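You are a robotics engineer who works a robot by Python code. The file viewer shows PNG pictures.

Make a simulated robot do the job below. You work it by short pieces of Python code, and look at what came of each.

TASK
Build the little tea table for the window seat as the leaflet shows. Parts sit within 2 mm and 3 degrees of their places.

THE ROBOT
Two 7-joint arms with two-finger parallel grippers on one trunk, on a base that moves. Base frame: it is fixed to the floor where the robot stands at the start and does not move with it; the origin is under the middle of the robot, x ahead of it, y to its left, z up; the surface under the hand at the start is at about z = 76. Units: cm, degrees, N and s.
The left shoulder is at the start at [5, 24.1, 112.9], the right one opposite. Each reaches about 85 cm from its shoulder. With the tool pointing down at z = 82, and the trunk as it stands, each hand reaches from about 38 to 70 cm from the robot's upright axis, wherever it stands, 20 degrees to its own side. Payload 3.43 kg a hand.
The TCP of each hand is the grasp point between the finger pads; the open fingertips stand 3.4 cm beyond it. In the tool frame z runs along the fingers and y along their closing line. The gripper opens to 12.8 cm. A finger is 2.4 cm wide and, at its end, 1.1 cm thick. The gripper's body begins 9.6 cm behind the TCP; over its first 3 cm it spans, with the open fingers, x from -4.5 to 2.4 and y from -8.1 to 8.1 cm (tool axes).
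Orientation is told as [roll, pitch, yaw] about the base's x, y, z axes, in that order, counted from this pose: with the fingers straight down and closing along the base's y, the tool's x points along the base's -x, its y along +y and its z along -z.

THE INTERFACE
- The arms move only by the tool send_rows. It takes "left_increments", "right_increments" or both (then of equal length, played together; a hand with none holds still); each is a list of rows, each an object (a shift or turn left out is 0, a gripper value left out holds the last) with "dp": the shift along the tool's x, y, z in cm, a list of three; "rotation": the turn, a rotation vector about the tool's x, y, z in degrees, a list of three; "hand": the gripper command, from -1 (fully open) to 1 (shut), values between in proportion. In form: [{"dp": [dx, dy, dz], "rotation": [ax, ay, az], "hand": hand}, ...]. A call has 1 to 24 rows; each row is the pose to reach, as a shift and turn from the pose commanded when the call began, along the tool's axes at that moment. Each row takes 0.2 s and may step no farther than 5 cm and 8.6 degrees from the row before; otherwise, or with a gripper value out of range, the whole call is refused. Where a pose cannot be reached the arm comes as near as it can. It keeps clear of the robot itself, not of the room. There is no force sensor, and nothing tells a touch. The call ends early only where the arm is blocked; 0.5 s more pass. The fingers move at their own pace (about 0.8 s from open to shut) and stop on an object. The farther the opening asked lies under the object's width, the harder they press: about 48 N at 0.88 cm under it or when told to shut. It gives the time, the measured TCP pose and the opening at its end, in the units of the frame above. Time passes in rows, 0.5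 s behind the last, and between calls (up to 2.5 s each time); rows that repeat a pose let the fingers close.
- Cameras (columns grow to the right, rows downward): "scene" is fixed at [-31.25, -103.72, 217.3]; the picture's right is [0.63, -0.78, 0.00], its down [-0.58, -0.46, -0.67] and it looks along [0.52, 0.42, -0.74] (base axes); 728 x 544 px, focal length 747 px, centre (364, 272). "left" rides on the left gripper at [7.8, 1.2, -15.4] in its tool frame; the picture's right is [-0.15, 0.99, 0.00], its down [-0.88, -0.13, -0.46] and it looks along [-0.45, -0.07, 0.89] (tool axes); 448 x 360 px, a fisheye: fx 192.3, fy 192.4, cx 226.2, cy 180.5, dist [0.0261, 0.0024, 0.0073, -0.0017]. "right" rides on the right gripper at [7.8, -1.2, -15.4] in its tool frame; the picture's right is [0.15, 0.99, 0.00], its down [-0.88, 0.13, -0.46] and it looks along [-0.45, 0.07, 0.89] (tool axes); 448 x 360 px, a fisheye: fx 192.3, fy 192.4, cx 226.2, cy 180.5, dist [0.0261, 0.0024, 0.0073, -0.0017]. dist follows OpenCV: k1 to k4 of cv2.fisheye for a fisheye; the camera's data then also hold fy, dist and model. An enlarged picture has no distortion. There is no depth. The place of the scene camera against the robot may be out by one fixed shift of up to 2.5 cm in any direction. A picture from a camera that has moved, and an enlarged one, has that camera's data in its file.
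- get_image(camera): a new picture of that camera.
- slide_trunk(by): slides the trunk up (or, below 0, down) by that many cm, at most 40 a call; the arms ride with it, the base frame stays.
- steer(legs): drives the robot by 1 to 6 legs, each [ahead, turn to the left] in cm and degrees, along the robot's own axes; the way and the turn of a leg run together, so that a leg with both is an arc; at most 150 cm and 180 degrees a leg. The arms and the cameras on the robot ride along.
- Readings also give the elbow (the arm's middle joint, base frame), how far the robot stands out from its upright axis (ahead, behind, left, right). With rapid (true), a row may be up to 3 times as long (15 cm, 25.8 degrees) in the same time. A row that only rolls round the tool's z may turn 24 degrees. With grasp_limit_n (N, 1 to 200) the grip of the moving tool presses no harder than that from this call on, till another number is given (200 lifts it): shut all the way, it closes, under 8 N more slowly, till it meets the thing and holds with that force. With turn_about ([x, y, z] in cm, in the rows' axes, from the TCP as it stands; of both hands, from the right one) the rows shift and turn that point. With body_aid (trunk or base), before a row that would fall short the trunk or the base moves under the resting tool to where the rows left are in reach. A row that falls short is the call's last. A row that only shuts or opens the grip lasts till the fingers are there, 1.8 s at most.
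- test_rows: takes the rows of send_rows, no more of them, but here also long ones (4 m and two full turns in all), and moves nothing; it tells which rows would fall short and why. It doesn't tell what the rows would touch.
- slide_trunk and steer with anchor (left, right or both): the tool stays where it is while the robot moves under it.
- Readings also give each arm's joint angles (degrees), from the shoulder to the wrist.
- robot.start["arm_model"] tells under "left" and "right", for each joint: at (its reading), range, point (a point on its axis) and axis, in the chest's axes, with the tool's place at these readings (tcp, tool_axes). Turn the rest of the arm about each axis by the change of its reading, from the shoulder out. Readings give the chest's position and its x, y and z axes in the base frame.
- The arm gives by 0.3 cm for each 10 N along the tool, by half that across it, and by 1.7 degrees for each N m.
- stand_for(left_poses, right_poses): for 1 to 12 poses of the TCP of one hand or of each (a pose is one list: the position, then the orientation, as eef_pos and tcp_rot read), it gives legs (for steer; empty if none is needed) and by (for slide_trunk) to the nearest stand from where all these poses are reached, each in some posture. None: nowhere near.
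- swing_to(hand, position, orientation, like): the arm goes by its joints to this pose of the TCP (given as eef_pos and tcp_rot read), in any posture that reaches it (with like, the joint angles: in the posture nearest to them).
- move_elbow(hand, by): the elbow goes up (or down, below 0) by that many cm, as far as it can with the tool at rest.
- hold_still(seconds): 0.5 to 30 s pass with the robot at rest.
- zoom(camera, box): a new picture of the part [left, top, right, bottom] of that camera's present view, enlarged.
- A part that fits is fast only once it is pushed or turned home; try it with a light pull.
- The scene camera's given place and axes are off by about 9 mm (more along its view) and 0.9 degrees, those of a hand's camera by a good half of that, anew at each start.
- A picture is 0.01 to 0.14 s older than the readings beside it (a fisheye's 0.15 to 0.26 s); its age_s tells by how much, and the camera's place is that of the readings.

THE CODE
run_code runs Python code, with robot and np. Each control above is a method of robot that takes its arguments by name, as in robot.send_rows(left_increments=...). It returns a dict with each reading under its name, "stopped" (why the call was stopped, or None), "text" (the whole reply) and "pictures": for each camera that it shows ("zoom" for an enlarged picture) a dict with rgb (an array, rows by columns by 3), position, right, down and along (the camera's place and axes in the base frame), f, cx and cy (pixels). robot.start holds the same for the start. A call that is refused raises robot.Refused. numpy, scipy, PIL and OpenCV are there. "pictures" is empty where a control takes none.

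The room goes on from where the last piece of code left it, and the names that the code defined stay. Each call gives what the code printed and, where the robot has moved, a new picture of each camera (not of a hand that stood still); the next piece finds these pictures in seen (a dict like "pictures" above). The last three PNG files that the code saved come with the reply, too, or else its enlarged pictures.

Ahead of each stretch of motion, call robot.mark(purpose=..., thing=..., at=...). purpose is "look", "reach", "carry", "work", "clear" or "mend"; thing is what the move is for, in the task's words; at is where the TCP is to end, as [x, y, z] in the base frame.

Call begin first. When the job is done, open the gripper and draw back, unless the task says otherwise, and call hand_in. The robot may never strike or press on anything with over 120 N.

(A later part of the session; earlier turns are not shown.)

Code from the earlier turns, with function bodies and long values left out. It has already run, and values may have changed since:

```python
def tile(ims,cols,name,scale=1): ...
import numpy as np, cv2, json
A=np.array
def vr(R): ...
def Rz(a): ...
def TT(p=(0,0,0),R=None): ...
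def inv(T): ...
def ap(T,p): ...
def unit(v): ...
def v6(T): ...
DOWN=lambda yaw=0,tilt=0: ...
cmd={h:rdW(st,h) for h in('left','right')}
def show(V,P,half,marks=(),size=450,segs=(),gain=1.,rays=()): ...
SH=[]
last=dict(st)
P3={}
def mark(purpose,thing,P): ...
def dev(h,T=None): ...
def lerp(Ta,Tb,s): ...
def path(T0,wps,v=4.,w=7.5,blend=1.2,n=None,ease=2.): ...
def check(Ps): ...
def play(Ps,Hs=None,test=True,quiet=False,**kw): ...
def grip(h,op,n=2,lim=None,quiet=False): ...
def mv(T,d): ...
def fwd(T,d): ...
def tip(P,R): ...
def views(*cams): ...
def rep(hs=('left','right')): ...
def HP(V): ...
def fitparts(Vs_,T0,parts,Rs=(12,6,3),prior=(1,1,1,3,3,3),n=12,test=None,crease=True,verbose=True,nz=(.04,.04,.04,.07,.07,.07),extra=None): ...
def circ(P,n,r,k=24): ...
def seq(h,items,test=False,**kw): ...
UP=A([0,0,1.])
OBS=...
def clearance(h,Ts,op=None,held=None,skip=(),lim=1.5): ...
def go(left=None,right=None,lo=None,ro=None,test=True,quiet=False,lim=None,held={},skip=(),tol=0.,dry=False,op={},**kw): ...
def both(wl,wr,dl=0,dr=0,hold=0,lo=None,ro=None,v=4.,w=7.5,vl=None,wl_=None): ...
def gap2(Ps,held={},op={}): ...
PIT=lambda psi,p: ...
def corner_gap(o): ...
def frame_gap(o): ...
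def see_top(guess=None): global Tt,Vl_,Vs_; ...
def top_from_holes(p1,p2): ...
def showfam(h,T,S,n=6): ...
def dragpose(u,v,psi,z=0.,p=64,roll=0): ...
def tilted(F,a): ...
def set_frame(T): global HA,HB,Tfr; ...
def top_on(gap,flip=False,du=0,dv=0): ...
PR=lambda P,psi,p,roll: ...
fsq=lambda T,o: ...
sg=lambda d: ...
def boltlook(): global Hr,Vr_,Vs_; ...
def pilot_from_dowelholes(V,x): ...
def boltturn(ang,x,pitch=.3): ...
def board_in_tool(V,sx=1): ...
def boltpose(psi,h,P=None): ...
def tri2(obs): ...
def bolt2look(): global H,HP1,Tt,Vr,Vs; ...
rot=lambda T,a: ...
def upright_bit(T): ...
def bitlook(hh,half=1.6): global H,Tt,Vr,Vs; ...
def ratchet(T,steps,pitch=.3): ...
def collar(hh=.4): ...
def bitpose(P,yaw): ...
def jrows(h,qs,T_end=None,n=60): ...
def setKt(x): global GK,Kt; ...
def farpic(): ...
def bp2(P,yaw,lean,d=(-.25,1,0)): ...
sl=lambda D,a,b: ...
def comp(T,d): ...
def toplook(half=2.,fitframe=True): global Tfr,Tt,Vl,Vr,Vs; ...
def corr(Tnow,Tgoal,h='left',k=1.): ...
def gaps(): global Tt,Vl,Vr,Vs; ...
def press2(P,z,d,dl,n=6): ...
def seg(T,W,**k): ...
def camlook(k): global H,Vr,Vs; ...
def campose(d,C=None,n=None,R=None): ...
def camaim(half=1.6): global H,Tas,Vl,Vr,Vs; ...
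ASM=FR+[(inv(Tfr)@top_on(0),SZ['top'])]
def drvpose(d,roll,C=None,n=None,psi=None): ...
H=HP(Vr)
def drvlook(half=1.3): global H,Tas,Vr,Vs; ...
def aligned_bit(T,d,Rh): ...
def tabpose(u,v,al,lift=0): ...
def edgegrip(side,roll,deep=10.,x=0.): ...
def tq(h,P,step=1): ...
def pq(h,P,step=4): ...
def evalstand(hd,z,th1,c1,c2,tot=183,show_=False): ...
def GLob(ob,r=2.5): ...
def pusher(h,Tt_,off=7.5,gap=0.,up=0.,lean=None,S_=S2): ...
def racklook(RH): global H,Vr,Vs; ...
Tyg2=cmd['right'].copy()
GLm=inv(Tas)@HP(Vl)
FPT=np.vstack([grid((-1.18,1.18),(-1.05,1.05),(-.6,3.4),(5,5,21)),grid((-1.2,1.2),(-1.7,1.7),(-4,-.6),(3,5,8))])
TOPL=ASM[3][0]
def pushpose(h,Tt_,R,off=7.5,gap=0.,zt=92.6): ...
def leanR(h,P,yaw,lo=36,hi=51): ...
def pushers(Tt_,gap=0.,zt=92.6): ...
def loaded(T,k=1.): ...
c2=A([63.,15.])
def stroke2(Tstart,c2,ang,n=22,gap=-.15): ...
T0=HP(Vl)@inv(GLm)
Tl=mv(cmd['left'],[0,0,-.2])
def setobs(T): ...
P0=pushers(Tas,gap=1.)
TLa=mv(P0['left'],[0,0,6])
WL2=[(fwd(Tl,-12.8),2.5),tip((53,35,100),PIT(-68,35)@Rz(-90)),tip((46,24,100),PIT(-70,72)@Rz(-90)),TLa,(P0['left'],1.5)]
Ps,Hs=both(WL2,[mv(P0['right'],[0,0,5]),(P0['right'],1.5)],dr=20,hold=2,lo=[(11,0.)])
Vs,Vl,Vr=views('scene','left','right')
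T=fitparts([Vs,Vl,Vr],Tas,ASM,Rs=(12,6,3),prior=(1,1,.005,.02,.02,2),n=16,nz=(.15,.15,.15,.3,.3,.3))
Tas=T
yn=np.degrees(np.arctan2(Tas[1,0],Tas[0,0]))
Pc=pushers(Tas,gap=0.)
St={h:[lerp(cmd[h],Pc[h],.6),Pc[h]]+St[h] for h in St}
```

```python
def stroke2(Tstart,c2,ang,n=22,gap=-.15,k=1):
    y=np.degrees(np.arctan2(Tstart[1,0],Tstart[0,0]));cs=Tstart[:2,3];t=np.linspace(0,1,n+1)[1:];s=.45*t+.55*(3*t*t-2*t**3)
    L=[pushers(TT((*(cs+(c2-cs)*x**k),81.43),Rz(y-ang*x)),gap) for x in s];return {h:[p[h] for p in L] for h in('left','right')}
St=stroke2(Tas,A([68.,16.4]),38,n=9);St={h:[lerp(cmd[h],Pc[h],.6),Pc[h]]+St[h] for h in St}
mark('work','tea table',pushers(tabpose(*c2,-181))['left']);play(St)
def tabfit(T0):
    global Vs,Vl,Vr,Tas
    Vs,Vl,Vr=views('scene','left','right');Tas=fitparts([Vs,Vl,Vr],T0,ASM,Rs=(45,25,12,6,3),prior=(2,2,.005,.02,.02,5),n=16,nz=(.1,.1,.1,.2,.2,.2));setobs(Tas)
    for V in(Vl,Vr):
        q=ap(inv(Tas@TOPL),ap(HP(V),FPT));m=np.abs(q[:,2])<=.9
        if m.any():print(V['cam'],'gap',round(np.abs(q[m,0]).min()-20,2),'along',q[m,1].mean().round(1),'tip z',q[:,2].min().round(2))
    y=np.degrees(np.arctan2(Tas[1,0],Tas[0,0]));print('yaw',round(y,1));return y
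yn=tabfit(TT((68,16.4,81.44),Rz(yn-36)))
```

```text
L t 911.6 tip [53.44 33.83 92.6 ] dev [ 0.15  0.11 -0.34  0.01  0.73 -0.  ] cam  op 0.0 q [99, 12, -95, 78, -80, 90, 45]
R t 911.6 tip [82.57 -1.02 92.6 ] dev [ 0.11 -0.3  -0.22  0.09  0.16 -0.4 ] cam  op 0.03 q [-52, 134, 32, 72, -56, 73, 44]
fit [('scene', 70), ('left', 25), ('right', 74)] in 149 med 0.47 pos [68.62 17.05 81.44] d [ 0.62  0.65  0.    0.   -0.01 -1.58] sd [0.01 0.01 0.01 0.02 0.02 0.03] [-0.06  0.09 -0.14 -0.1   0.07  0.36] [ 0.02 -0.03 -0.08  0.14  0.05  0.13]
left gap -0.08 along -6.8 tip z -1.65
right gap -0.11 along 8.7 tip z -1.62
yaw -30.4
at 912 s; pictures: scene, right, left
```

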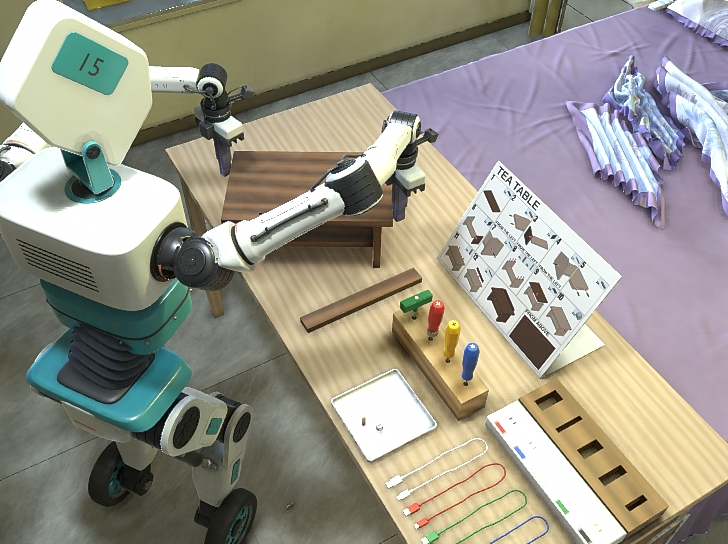

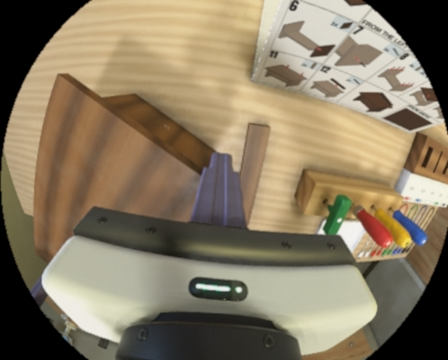

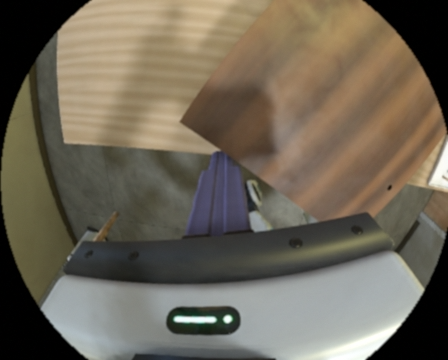

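```python
def stroke3(y0,ang,c,n=14,gap=-.22):
    t=np.linspace(0,1,n+1);s=.45*t+.55*(3*t*t-2*t**3);L=[];c=A(c,float)
    for a,b in zip(s,s[1:]):
        y=y0-ang*(a+b)/2;x=A([np.cos(np.radians(y)),np.sin(np.radians(y))]);m=(a+b)/2
        c=c+x*(b-a)*(-9.5 if m<.45 else 0 if m<.62 else 10)+A([-1.,0])*(b-a)
        L.append(pushers(TT((*c,81.43),Rz(y0-ang*b)),gap))
    print('end',c,y0-ang);return {h:[p[h] for p in L] for h in('left','right')},c
St,ce=stroke3(-30.9,65,[68.1,16.5],n=15)
play({h:St[h]+[St[h][-1]] for h in St})
yn=tabfit(TT((*ce+[1.2,0],81.44),Rz(-95.4)))
```

```text
end [64.5  15.89] -95.9
L t 915.1 tip [75.65 36.56 92.6 ] dev [ 0.11  0.66  0.03  0.54 -0.07  0.38] cam  op 0.0 q [93, 2, -97, 58, -106, 53, 44]
R t 915.1 tip [53.94 -4.74 92.6 ] dev [ 0.14 -0.26  0.   -0.06  0.14 -0.27] cam  op 0.03 q [-36, 125, 25, 116, -48, 82, 68]
fit [('scene', 105), ('left', 27), ('right', 20)] in 139 med 0.47 pos [66.6  16.01 81.44] d [ 0.9   0.12  0.   -0.03  0.02  2.32] sd [0.01 0.01 0.01 0.02 0.02 0.02] [ 0.02 -0.03 -0.11  0.06 -0.24 -0.08] [ 0.06 -0.02 -0.07 -0.06  0.06  0.01]
left gap -0.11 along -6.9 tip z -2.12
right gap -0.09 along 10.7 tip z -2.14
yaw -93.1
at 915 s; pictures: scene, right, left
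```

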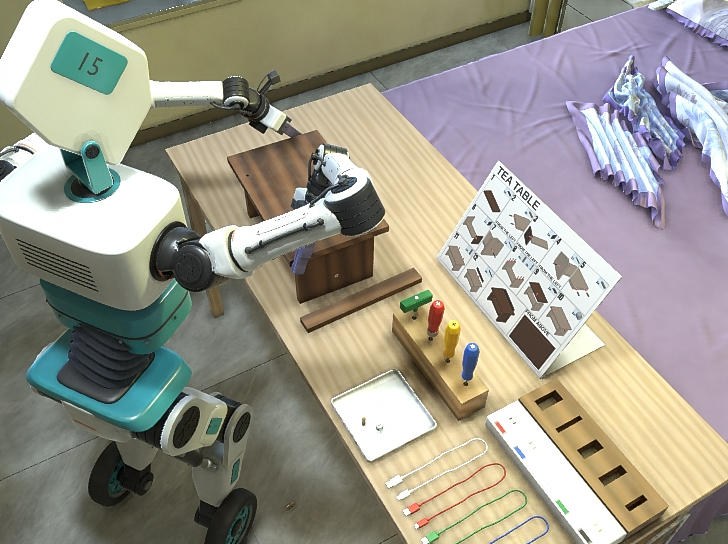

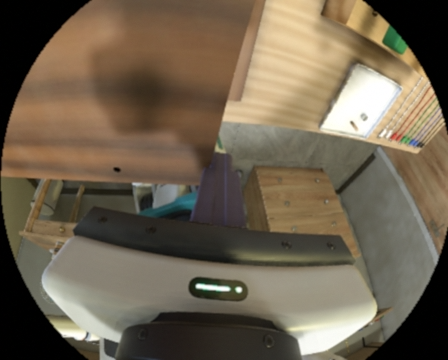

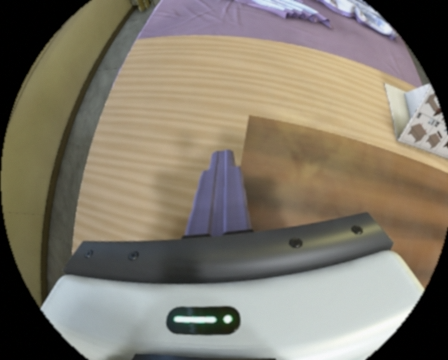

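```python
nx=Tas[:3,0];Pl=[mv(cmd['left'],nx*.6*s) for s in(.4,.8,1,1)];Pr=[mv(cmd['right'],-nx*1.0*s) for s in(.4,.8,1,1)]
play({'left':Pl,'right':Pr},quiet=True);rep()
yn=tabfit(TT(Tas[:3,3],Rz(yn-4.5)))
tile([show(Vs,P3['c0']-[0,0,.5],1.3,size=500,marks=[P3['c0']])],1,'b.png')
```

```text
L t 916.0 tip [75.61 35.96 92.6 ] dev [ 0.21  1.23  0.04  1.05 -0.13  0.76] cam  op 0.0 q [93, 1, -98, 58, -107, 53, 45]
R t 916.0 tip [53.99 -3.74 92.6 ] dev [-0.3  -0.97 -0.02 -0.94  0.49 -0.34] cam  op 0.03 q [-37, 127, 26, 115, -47, 82, 69]
fit [('scene', 100), ('left', 22), ('right', 12)] in 120 med 0.51 pos [66.55 16.03 81.44] d [-0.05  0.02  0.   -0.03  0.02  4.19] sd [0.01 0.01 0.01 0.02 0.02 0.02] [-0.03  0.03 -0.08 -0.24 -0.12 -0.05] [ 0.04 -0.25  0.02 -0.16 -0.05 -0.11]
left gap -0.13 along -6.9 tip z -2.18
right gap -0.47 along 10.9 tip z -2.32
yaw -93.4
at 916 s; pictures: scene, b.png
```

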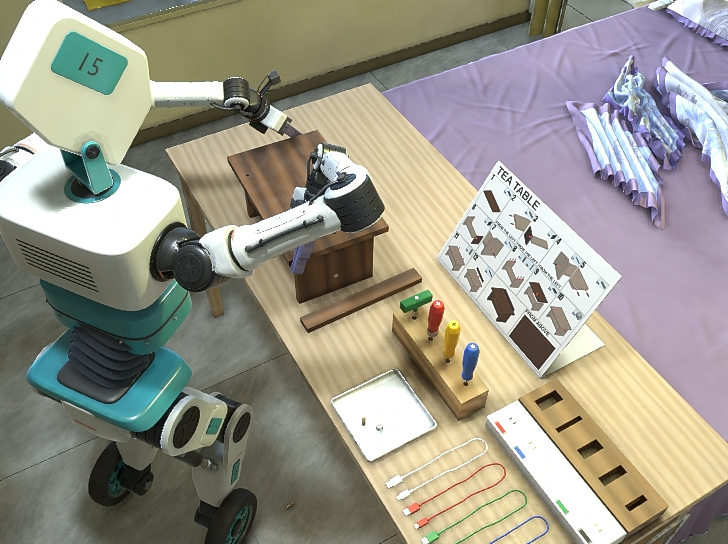

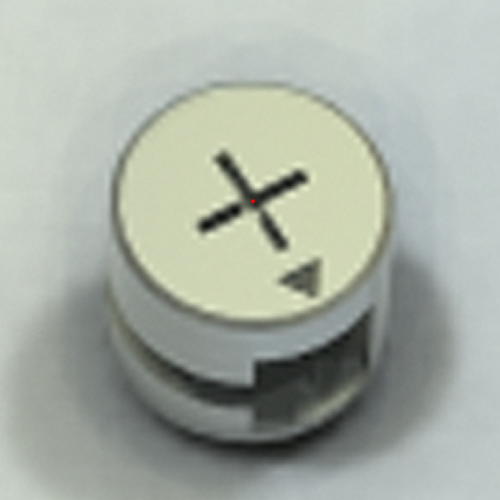

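```python
Cc=Tas[:3,3];base={'left':mv(cmd['left'],-nx*.9),'right':mv(cmd['right'],nx*.85)}
def arc(T,a):
    P=ap(T,[0,0,1.5]);return mv(T,Rz(a)@(P-Cc)-(P-Cc))
Pp={h:[arc(base[h],-6*s) for s in(.1,.4,.75,1,1)] for h in base};play(Pp)
yn=tabfit(TT(Tas[:3,3],Rz(yn-5)))
```

```text
L t 917.2 tip [77.78 35.92 92.6 ] dev [0.02 0.69 0.13 0.58 0.05 0.34] cam  op 0.0 q [92, -4, -96, 48, -104, 53, 39]
R t 917.2 tip [51.89 -3.24 92.6 ] dev [ 0.01 -0.37  0.02 -0.24  0.15 -0.39] cam  op 0.03 q [-37, 128, 26, 119, -46, 80, 72]
fit [('scene', 106), ('left', 20), ('right', 18)] in 135 med 0.47 pos [66.57 16.07 81.45] d [ 0.02  0.04  0.   -0.03  0.02 -0.7 ] sd [0.01 0.01 0.01 0.02 0.02 0.02] [-0.04  0.11 -0.02 -0.05  0.24  0.03] [ 0.04  0.03  0.03 -0.04 -0.02  0.23]
left gap -0.15 along -6.8 tip z -2.25
right gap -0.09 along 10.7 tip z -2.23
yaw -99.1
at 917 s; pictures: scene, right, left
```

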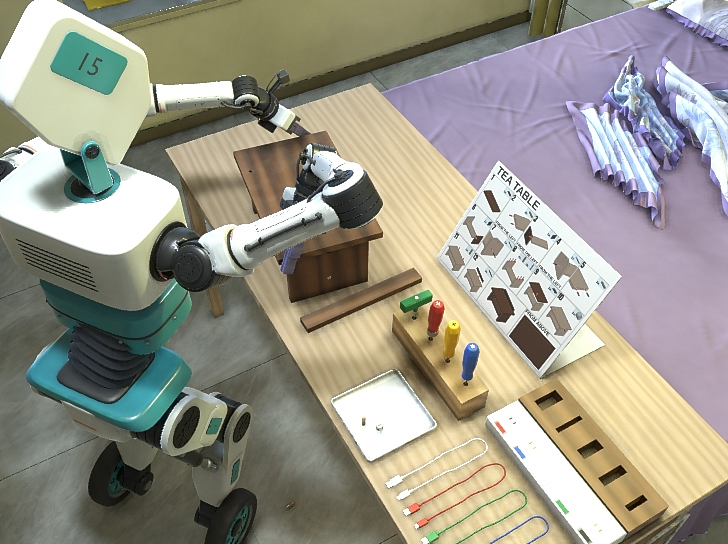

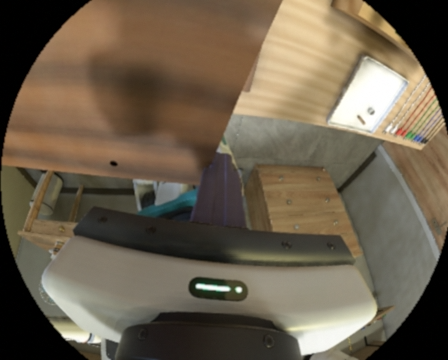

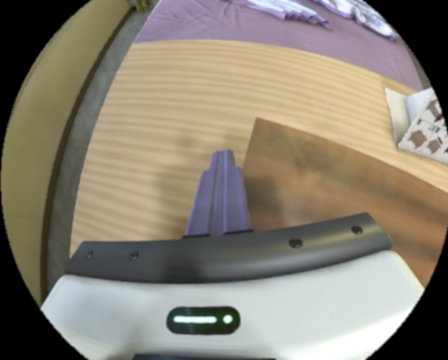

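```python
nB=Tas[:3,0].copy();nB[2]=0;nB=unit(nB);CB=ap(Tas,[17.45,0,9.4]);psiB=np.degrees(np.arctan2(-nB[1],-nB[0]));RC=PIT(psiB,0)@Rz(180);print(CB,psiB)
Tc=tip(P3['c0']-[0,0,.62],DOWN(-90))
W1=[(mv(cmd['right'],1.5*nB),1.),tip((54,-18,91),DOWN(-155,-8)),tip((55,-34,86),DOWN(-110)),mv(Tc,[0,.5,5]),(mv(Tc,[0,0,2.1]),1.5)]
Ps,Hs=both([(mv(cmd['left'],-.5*nB),.5)],W1,hold=2,ro=[(6,2.3)]);print(check(Ps),clearance('right',Ps['right'][2:],2.3))
W2=[Tc,(mv(Tc,[0,0,5]),2.5),tip((57,-35,87),DOWN(-135)),tip((60,-26,91),PIT(psiB,65)@Rz(100)),tip((61.5,-15,91.5),PIT(psiB,30)@Rz(150)),campose(4),(campose(1.),1.2)]
P2=path(Ps['right'][-1],W2);print(tq('right',Ps['right']+P2),clearance('right',P2[5:],1.3));pq('right',Ps['right']+P2,5)
```

```text
[63.82 -1.15 90.86] 80.9140366857767
['every row is in reach', 'right hand would fall short: row 7, 8, 9, 10 (row 7: joint 4, 6 at its end (1 is at the shoulder); short by 1.3 cm and 4.0 degrees; another posture of the arm reaches the last pose; with body_aid the robot looks for a place from which the rows are in reach)'] {'finger/top': (0.27, 0, 20)}
right hand would fall short: row 4, 5 (row 4: joint 4 at its end (1 is at the shoulder); short by 3.7 cm and 11.0 degrees; another posture of the arm reaches the last pose; with body_aid the robot looks for a place from which the rows are in reach) {'finger/top': (1.24, 30, 31)}
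[[-31, 121, 24, 124, -52, 81, 72], [0, 0, 0, 0, 0, 0, 0], [-60, 39, 80, 132, -101, 110, -33], [-56, 32, 75, 116, -114, 106, -86], [-53, 30, 71, 115, -118, 104, -88], [-56, 36, 78, 119, -110, 111, -62], [-60, 44, 81, 120, -99, 111, -16], [-56, 45, 82, 116, -86, 110, 21], [-53, 43, 79, 113, -75, 102, 53], [-47, 36, 69, 112, -65, 90, 77], [-41, 31, 49, 106, -50, 76, 87], [-36, 29, 38, 107, -47, 68, 89]]
at 917 s; pictures: scene
```

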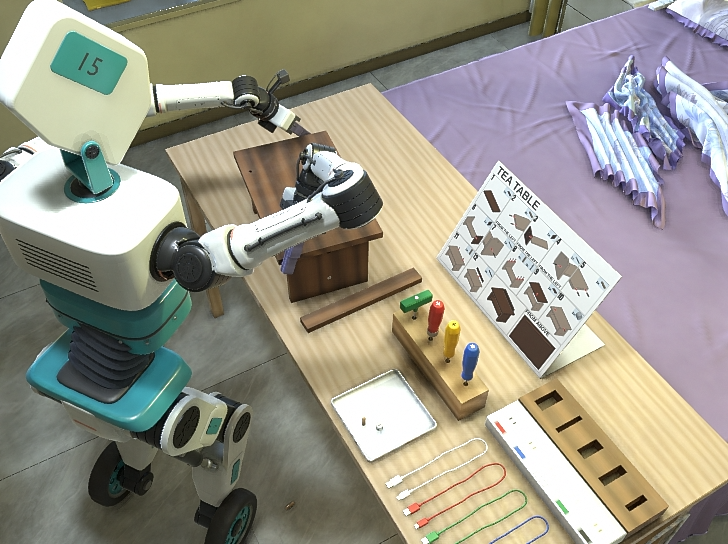

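```python
def lt(P,yaw,h='right',**k): P=A(P,float);return tip(P,leanR(h,P,yaw,**k))
W1=[(mv(cmd['right'],1.5*nB),1.),lt((56,-18,90),-155,lo=35),lt((56,-33,85),-112,lo=34),mv(Tc,[0,.5,5]),(mv(Tc,[0,0,2.1]),1.5)]
Ps,Hs=both([(mv(cmd['left'],-.5*nB),.5)],W1,hold=2,ro=[(6,2.3)]);print(check(Ps),clearance('right',Ps['right'][3:],2.3))
W2=[Tc,(mv(Tc,[0,0,5]),2.5),tip((58,-36,86),DOWN(-135)),tip((61,-26,90),PIT(psiB,65)@Rz(100)),tip((61.5,-15,91.5),PIT(psiB,30)@Rz(150)),campose(4),(campose(1.),1.2)]
P2=path(Ps['right'][-1],W2);print(tq('right',Ps['right']+P2),clearance('right',P2[5:],1.3));pq('right',Ps['right']+P2,5)
```

```text
['every row is in reach', 'every row is in reach'] {}
every row is in reach {'finger/top': (1.24, 30, 31)}
[[-35, 127, 25, 120, -47, 80, 71], [22, 116, -42, 117, -55, 79, 11], [40, 132, -75, 120, -65, 60, -43], [50, 135, -96, 116, -77, 47, -80], [48, 131, -100, 115, -78, 42, -80], [51, 137, -90, 118, -76, 54, -60], [52, 134, -82, 117, -70, 61, -22], [50, 134, -80, 113, -51, 60, 2], [49, 132, -83, 112, -30, 56, 20], [48, 128, -93, 112, -1, 54, 24], [48, 109, -106, 106, 28, 63, 21], [55, 100, -113, 107, 38, 62, 19]]
at 917 s; pictures: scene
```

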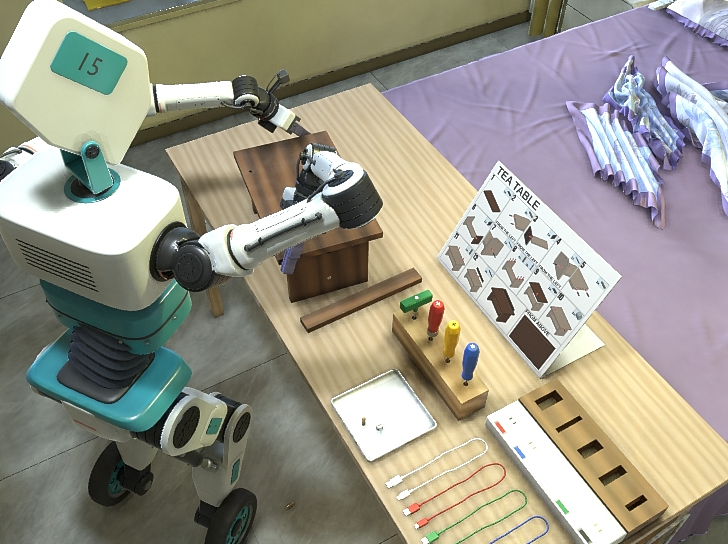

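```python
mark('reach','cam',Tc);play(Ps,Hs,test=False)
c,ims=camlook('c0');tile(ims,2,'b.png')
```

```text
L t 921.8 tip [77.86 36.41 92.6 ] dev [ 0.22  0.17 -0.24  0.25  0.05  0.1 ] cam  op 0.0 q [91, -4, -96, 47, -104, 52, 38]
R t 921.8 tip [ 54.96 -39.74  79.1 ] dev [-0.14 -0.12 -0.06  0.    0.1  -0.1 ] cam  op 2.31 q [-57, 32, 72, 115, -115, 102, -87]
hand cam [ 54.93 -39.64  77.62] 0.74 in tool [0.25 0.09 4.8 ]
at 922 s; pictures: scene, right, b.png
```

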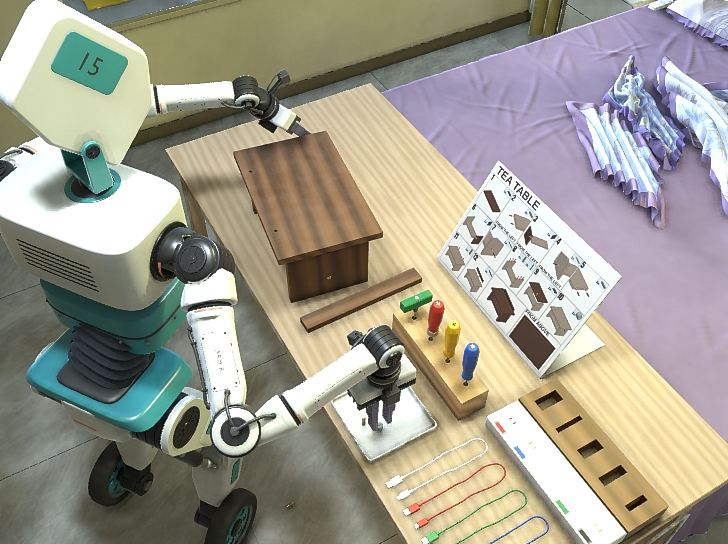

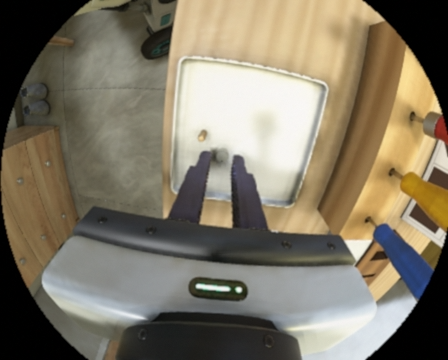

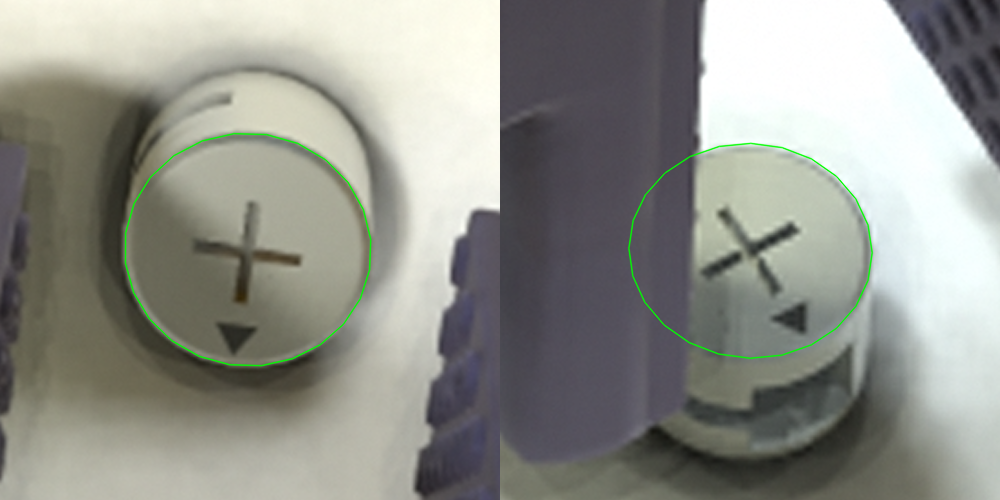

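```python
q=ap(inv(H),c);Tg=cmd['right']@TT((q[0]-.03,q[1],q[2]-3.4+.6))
seq('right',[(fwd(Tg,-.7),2,None),(Tg,3,None),(None,1,0)],quiet=True);grip('right',0,1);assert 1.1<last['right_opening']<1.5
c,ims0=camlook('c0');Cf=ap(inv(H),c)+[0,0,1.24];print(Cf)
Tas=fitparts([Vs],Tas,ASM,Rs=(6,3),prior=(.5,.5,.002,.02,.02,1),n=16);setobs(Tas)
nB=unit([*Tas[:2,0],0]);CB=ap(Tas,[17.45,0,9.4]);psiB=np.degrees(np.arctan2(-nB[1],-nB[0]));RC=PIT(psiB,0)@Rz(180)
W=[(mv(cmd['right'],[0,0,5]),2.5),tip((58,-36,86),DOWN(-135)),tip((61,-26,90),PIT(psiB,65)@Rz(100)),tip((61.5,-15,91.5),PIT(psiB,30)@Rz(150)),campose(4),(campose(.8),1.2)]
mark('carry','cam',campose(-.55))
go(right=W,hold=4,held={'right':[Cf]})
c,n,ims=camaim();tile(ims0[:1]+[cv2.resize(ims[0],(500,500)),show(Vr,CB+[0,0,2.4],5,size=500,gain=2)],3,'b.png')
```

```text
R t 923.9 tip [ 55.04 -39.53  77.1 ] dev [-0.29 -0.07 -0.06  0.    0.1  -0.1 ] cam  op 1.22 q [-56, 31, 69, 114, -117, 99, -87]
hand cam [ 54.75 -39.69  77.62] 0.66 in tool [-0.02 -0.    2.78]
[-0.02 -0.    4.02]
fit [('scene', 144)] in 128 med 0.53 pos [66.57 16.06 81.45] d [-0.   -0.01  0.   -0.02  0.   -0.03] sd [0.   0.01 0.   0.02 0.02 0.02]
near right {'finger/A': (1.44, 34, 39), 'finger/top': (1.23, 34, 39), 'held/A': (0.82, 34, 39)}
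R t 932.4 tip [63.58 -2.56 90.84] dev [-0.01 -0.17 -0.34  0.    0.    0.02] cam  op 1.22 q [-30, 22, 43, 106, -56, 76, 95]
fit [('scene', 136), ('right', 49)] in 167 med 0.29 pos [66.54 15.99 81.51] d [-0.03 -0.07  0.06 -0.03  0.01 -0.01] sd [0.01 0.03 0.03 0.02 0.03 0.02] [-0.21 -0.05 -0.13  0.03  0.32 -0.05]
hole [63.78 -1.22 90.93] seen [ 0.07 -0.01 -0.  ] 0.39 hole in tool [-0.1   0.04  1.03] axis in tool [-0.23 -0.12] dev [ 0.05 -0.31  0.   -0.31  0.09  0.11]
at 932 s; pictures: scene, right, b.png
```

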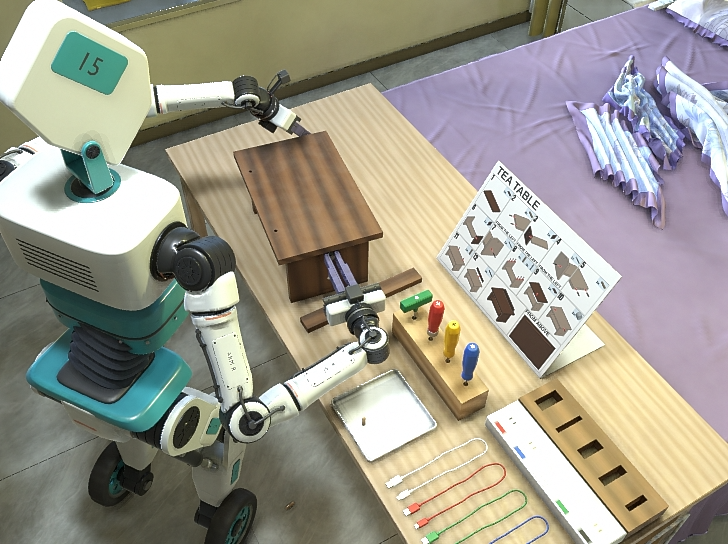

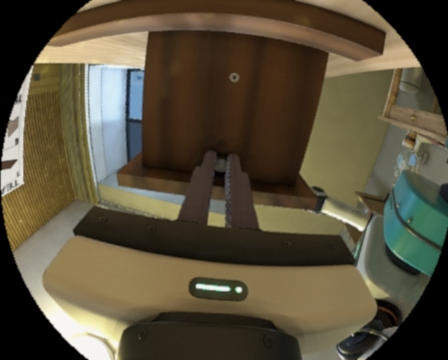

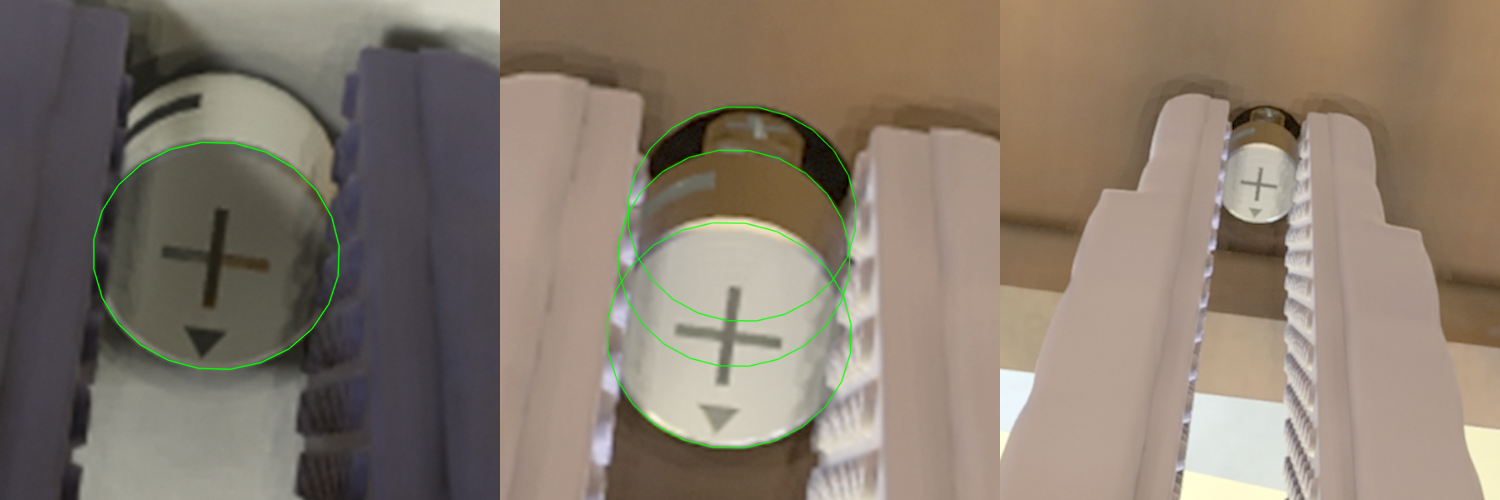

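```python
e=ap(inv(H),c)-Cf
seq('right',[(cmd['right']@TT((.9*e[0],e[1]+.02,e[2]-.28)),3,None),(None,2,None)],quiet=True)
c,n,ims=camaim(1.2);tile(ims,1,'b.png')
```

```text
fit [('scene', 140), ('right', 46)] in 165 med 0.23 pos [66.53 15.95 81.55] d [-0.02 -0.04  0.04 -0.02  0.01 -0.01] sd [0.01 0.03 0.03 0.02 0.02 0.02] [-0.11 -0.02 -0.16 -0.02  0.36  0.03]
hole [63.76 -1.26 90.98] seen [ 0.   -0.   -0.01] 0.37 hole in tool [0.02 0.01 0.28] axis in tool [-0.24 -0.16] dev [-0.01 -0.34  0.07 -0.33  0.11  0.14]
at 934 s; pictures: scene, right, b.png
```

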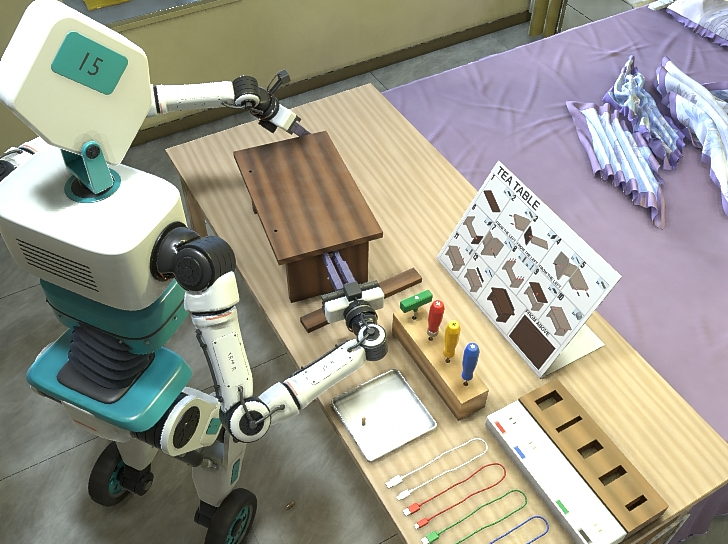

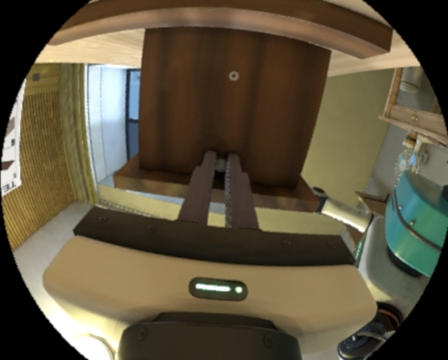

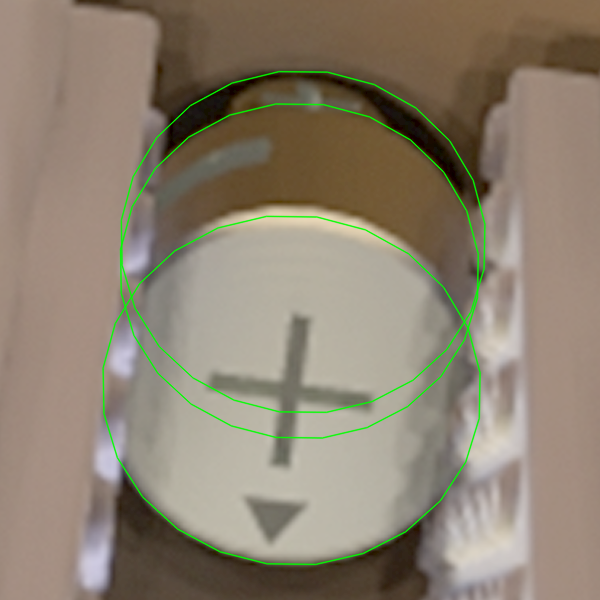

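```python
T0=cmd['right'].copy();d0=dev('right');mark('work','cam',fwd(T0,1.5))
seq('right',[(fwd(T0,.35),2,None),(fwd(T0,.98),3,None),(None,1,None)],quiet=True);print(d0,dev('right'),dev('left'))
Vr,=views('right');H=HP(Vr);tile([show(Vr,ap(H,Cf-[0,0,.8]),1.2,size=600,gain=1.8)],1,'b.png')
```

```text
[ 0.06 -0.09  0.05  0.    0.    0.12] [ 0.09 -0.33 -0.17  0.1  -0.02  0.02] [ 0.22  0.16 -0.25  0.3   0.17  0.16]
at 935 s; pictures: scene, right, b.png
```

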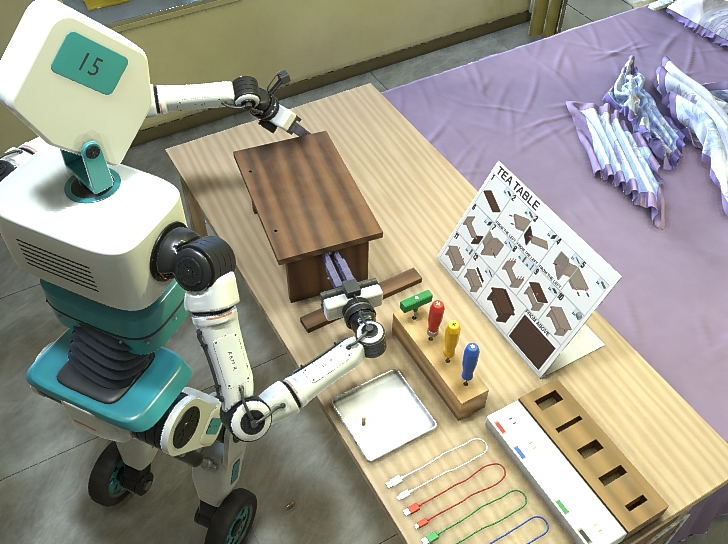

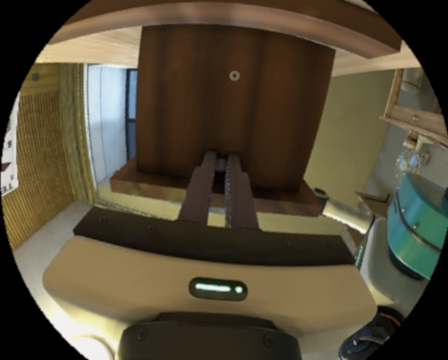

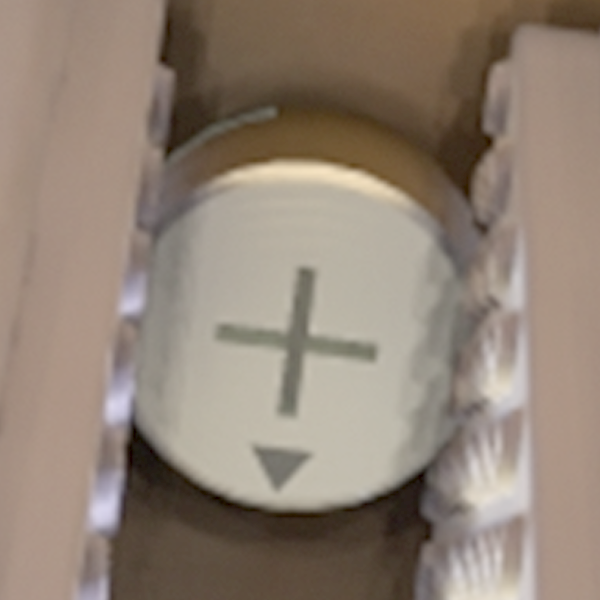

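```python
Tb_=fwd(cmd['right'],-.2)
seq('right',[(Tb_,1,None),(None,1,2.1)],quiet=True);assert last['right_opening']>1.8
seq('right',[(fwd(Tb_,-1.3),2,None),(None,1,0)],quiet=True);print(last['right_opening']);assert last['right_opening']<.3
seq('right',[(fwd(Tb_,-.6),2,None),(fwd(Tb_,.55),5,None),(None,1,None)],quiet=True);print(dev('right'),dev('left'))
mark('clear','cam',fwd(Tb_,-3))
go(right=[(fwd(Tb_,-3.),1.5)],ro=[(.3,5.)],quiet=True,op={'right':2.},hold=1,skip=('A',))
Vr,=views('right');H=HP(Vr)
tile([show(Vr,CB,1.2,size=600,gain=1.8),show(Vr,CB+[0,0,2.4],9,size=600,gain=2.2)],2,'b.png')
Tyg=mv(Tyg2,[-.15,-.12,0]);YD=ap(Tyg,[0,0,-3.55]);Tyg=tip(YD-[0,0,7],DOWN(90));print(YD)
W1=[fwd(Tb_,-5.),tip((62,-14,94),PIT(psiB,28)@Rz(180)),tip((66,-25,99.5),PIT(86,60)@Rz(180)),mv(Tyg,[-1,1.5,12]),(mv(Tyg,[0,0,8.5]),1.5)]
P1=path(cmd['right'],W1);print(len(P1),clearance('right',P1,5))
Kt=A([0,0,15.58]);GK=TT(Kt)
W2=[Tyg,mv(Tyg,[0,0,9]),TT((69,-31,108),PIT(psiB,75)@Rz(165)),TT((63,-25,101),PIT(psiB,40)@Rz(125)),drvpose(4,90),drvpose(1,90)]
P2=path(P1[-1],W2);print(len(P2),tq('right',P1),tq('right',P1+P2),clearance('right',P2[10:],2.7,held=[Kt,[0,0,8]]));pq('right',P1+P2,5)
```

```text
0.0
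[-0.01 -0.65 -0.03  0.19 -0.07  0.02] [ 0.22  0.17 -0.25  0.48  0.12  0.18]
[ 74.12 -35.94  95.84]
18 {'finger/drivers': (1.48, 17, 18)}
24 right hand would fall short: row 13, 14, 15 (row 13: joint 1, 6 at its end (1 is at the shoulder); short by 0.5 cm and 1.0 degrees; another posture of the arm reaches the last pose; with body_aid the robot looks for a place from which the rows are in reach) right hand would fall short: row 8, 9, 15 (row 8: joint 1, 6 at its end (1 is at the shoulder); short by 0.5 cm and 1.0 degrees; another posture of the arm reaches the last pose; with body_aid the robot looks for a place from which the rows are in reach) {'held/A': (1.02, 13, 14)}
[[-32, 22, 51, 106, -57, 83, 98], [-48, 44, 76, 110, -64, 95, 119], [-65, 70, 96, 93, -82, 113, 115], [22, 121, -43, 82, -58, 79, 97], [22, 118, -48, 84, -60, 72, 98], [45, 131, -53, 94, -44, 81, 84], [79, 132, -81, 104, -39, 77, 52], [100, 137, -113, 101, -25, 72, 5], [115, 134, -138, 94, -14, 75, -27]]
at 940 s; pictures: scene, right, b.png
```

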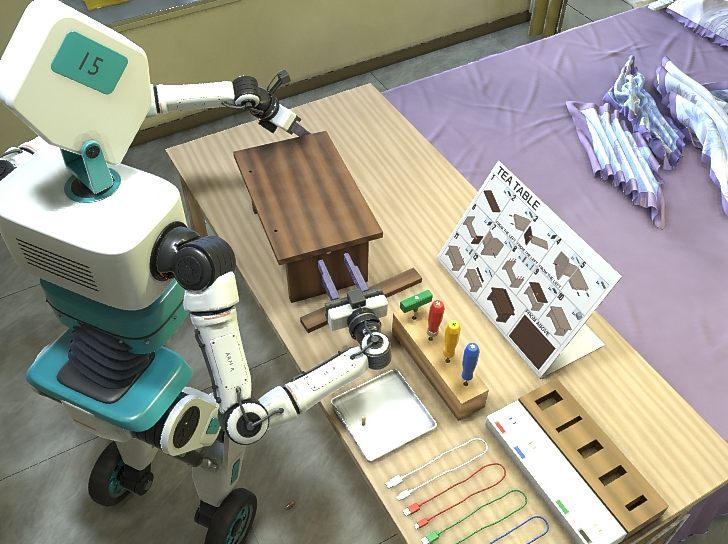

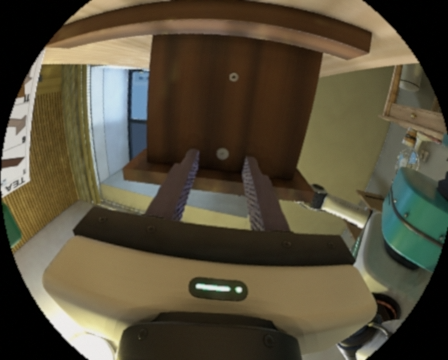

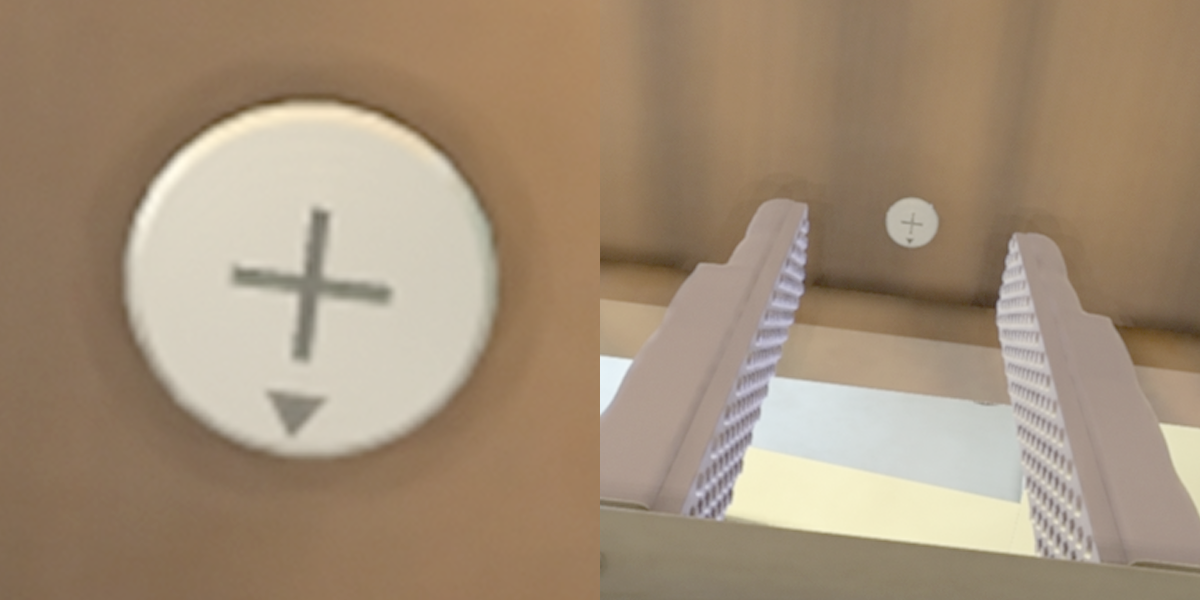

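```python
YD=A([74.05,-36.0,95.6]);Tyg=tip(YD-[0,0,7],DOWN(90));ok=None
for a,b in (((65,-14,96,88,22),(71,-27,99.5,90,55)),((66,-12,97,95,20),(72,-26,100,95,50)),((64,-14,95,84,25),(70,-29,99,80,58)),((66,-14,98,85,15),(73,-30,100,85,50))):
    W1=[fwd(Tb_,-5.),tip(a[:3],PIT(a[3],a[4])@Rz(180)),tip(b[:3],PIT(b[3],b[4])@Rz(180)),mv(Tyg,[0,1.,11.3]),(mv(Tyg,[0,0,8.5]),1.5)]
    P1=path(cmd['right'],W1);t=tq('right',P1);print(len(P1),clearance('right',P1,5),t)
    if 'every' in t and ok is None:ok=W1
P1=path(cmd['right'],ok);W2=[Tyg,mv(Tyg,[0,0,9]),TT((69,-31,108),PIT(psiB,75)@Rz(165)),TT((63,-25,101),PIT(psiB,40)@Rz(125)),drvpose(4,90),drvpose(1,90)]
P2=path(P1[-1],W2);print(tq('right',P1+P2))
```

```text
17 {'finger/drivers': (1.23, 16, 17)} every row is in reach
17 {'finger/drivers': (1.23, 16, 17), 'cam/drivers': (0.82, 4, 17)} every row is in reach
17 {'finger/drivers': (1.23, 16, 17)} every row is in reach
18 {'finger/drivers': (1.23, 17, 18)} every row is in reach
right hand would fall short: row 14, 15 (row 14: joint 1, 6 at its end (1 is at the shoulder); short by 2.6 cm and 3.0 degrees; another posture of the arm reaches the last pose; with body_aid the robot looks for a place from which the rows are in reach)
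at 940 s; pictures: scene
```

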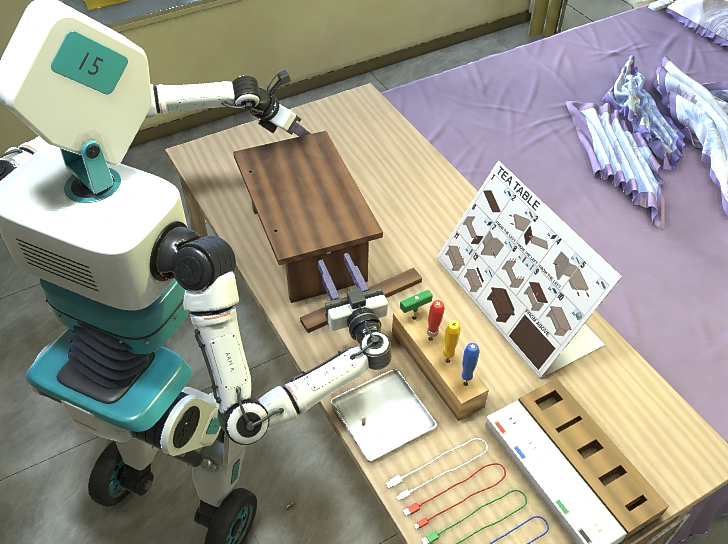

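```python
def bq(P,psi,p,roll): return TT(A(P,float),PIT(psi,p)@Rz(roll))@inv(GK)
Wback=lambda:[bq((68,-33,86.5),88,80,170),bq((63,-21,88),psiB+2,48,135),bq((62.5,-11,90.5),psiB,18,105),drvpose(4.2,90)]
W2=[Tyg,mv(Tyg,[0,0,8.6])]+Wback()+[drvpose(1,90)]
P2=path(P1[-1],W2);print(len(P2),tq('right',P1+P2),clearance('right',P2[9:],2.7,held=[Kt,[0,0,8],[0,0,11]],lim=2));pq('right',P1+P2,4)
```

```text
24 every row is in reach {'held/A': (1.02, 14, 15)}
[[-30, 21, 47, 105, -55, 80, 95], [-42, 47, 65, 100, -55, 92, 108], [-58, 68, 85, 83, -68, 106, 107], [27, 121, -42, 81, -54, 83, 96], [22, 121, -43, 82, -58, 78, 97], [22, 118, -49, 85, -61, 71, 98], [44, 130, -62, 93, -48, 77, 78], [68, 133, -80, 96, -40, 79, 51], [89, 137, -98, 98, -33, 80, 26], [95, 133, -120, 94, -13, 78, -15], [115, 134, -138, 94, -14, 75, -27]]
at 940 s; pictures: scene
```

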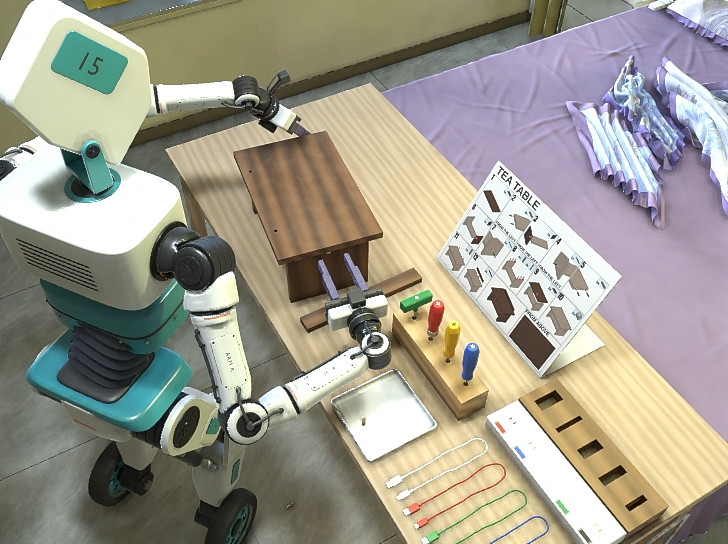

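```python
mark('reach','cross screwdriver',Tyg)
go(right=ok,hold=2)
Vs,Vr=views('scene','right');H=HP(Vr)
tile([show(Vr,YD-[0,0,2],3.5,size=600,segs=circ(YD,UP,.8),gain=1.),show(Vs,YD,3.5,size=600,segs=circ(YD,UP,.8))],2,'b.png')
```

```text
near right {'finger/drivers': (1.24, 15, 18)}
R t 944.2 tip [ 74.05 -36.    97.1 ] dev [-0.11 -0.17 -0.23  0.1   0.5  -0.3 ] cam  op 5.03 q [-65, 78, 89, 82, -99, 112, 104]
at 944 s; pictures: scene, right, b.png
```

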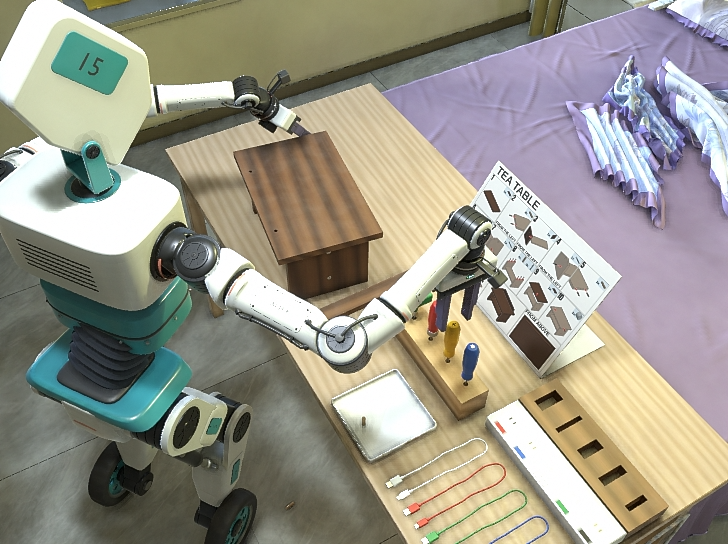

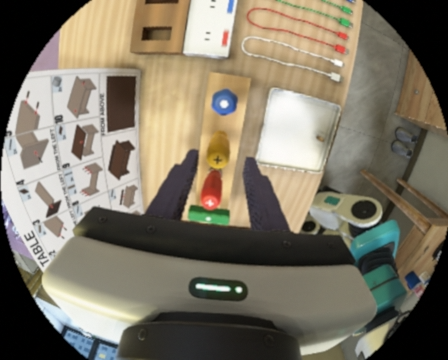

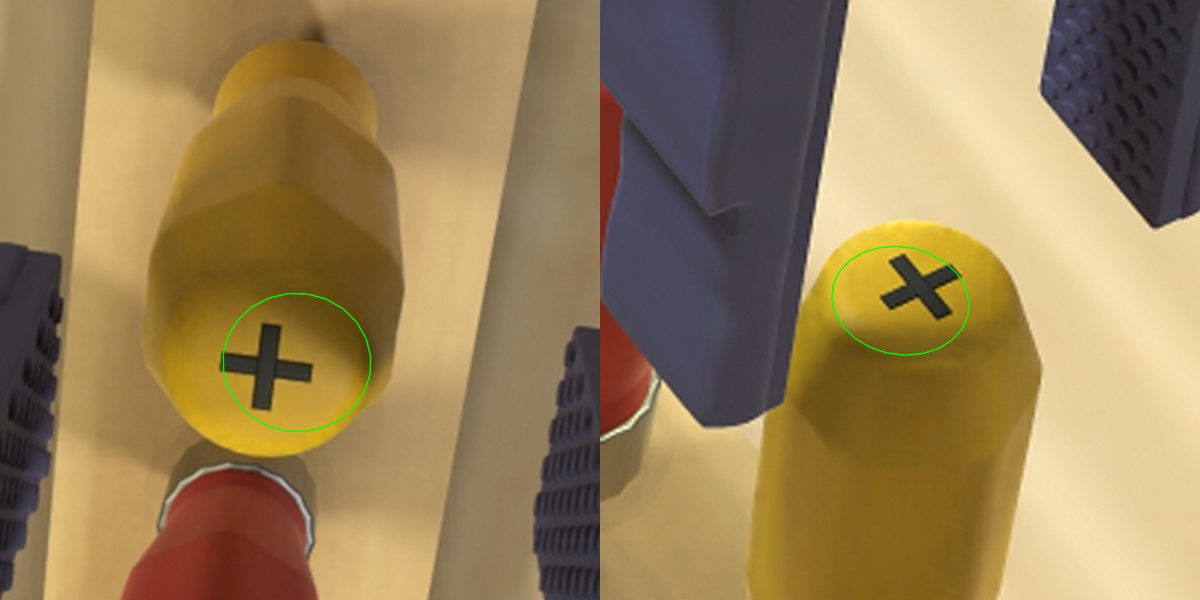

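```python
Pc=tri2([(Vr,SH[0](266,367)),(Vs,SH[1](320,287))]);q=ap(inv(H),Pc);print(Pc,tri2.e,q)
Tyg=cmd['right']@TT((q[0]+.05,q[1]+.08,q[2]+3.55))
seq('right',[(Tyg,5,None),(None,1,None),(None,1,0)],quiet=True);grip('right',0,1);assert 2.5<last['right_opening']<2.9
Kt=A([0,0,15.58]);Ktop=A([0,0,-3.55]);GK=TT(Kt)
W2=[(mv(Tyg,[0,0,8.3]),2.2)]+Wback()+[(drvpose(1.5,90),1.2)]
mark('carry','cross screwdriver',drvpose(-.2,90))
go(right=W2,held={'right':[Kt,[0,0,8]]},skip=(('held','drivers'),('finger','drivers'),('held','rack')),hold=4)
Tas[2,3]=81.45;C,n,ims=drvlook();tile(ims+[show(Vr,ap(H,Ktop),2,size=500,marks=[ap(H,Ktop)])],3,'b.png')
```

```text
[ 74.38 -35.92  95.57] [np.float64(0.019420069372975426), np.float64(0.019420069372973407)] [-0.19 -0.43  4.68]
R t 946.9 tip [ 74.4  -35.86  88.87] dev [-0.03 -0.15 -0.18  0.    0.4  -0.4 ] cam  op 2.66 q [-54, 74, 68, 84, -101, 102, 103]
R t 953.3 tip [ 61.64 -14.67  90.86] dev [ 0.19 -0.2  -0.09 -0.25  0.34 -0.28] cam  op 2.66 q [-29, 22, 61, 93, -54, 98, 5]
t 953.3 cam [63.8  -1.19 90.88] in bit frame [-0.17 -0.12  1.75] dev [ 0.19 -0.2  -0.09 -0.25  0.34 -0.28] op 2.66 q [-29.  22.  61.  93. -54.  98.   5.]
at 953 s; pictures: scene, right, b.png
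```

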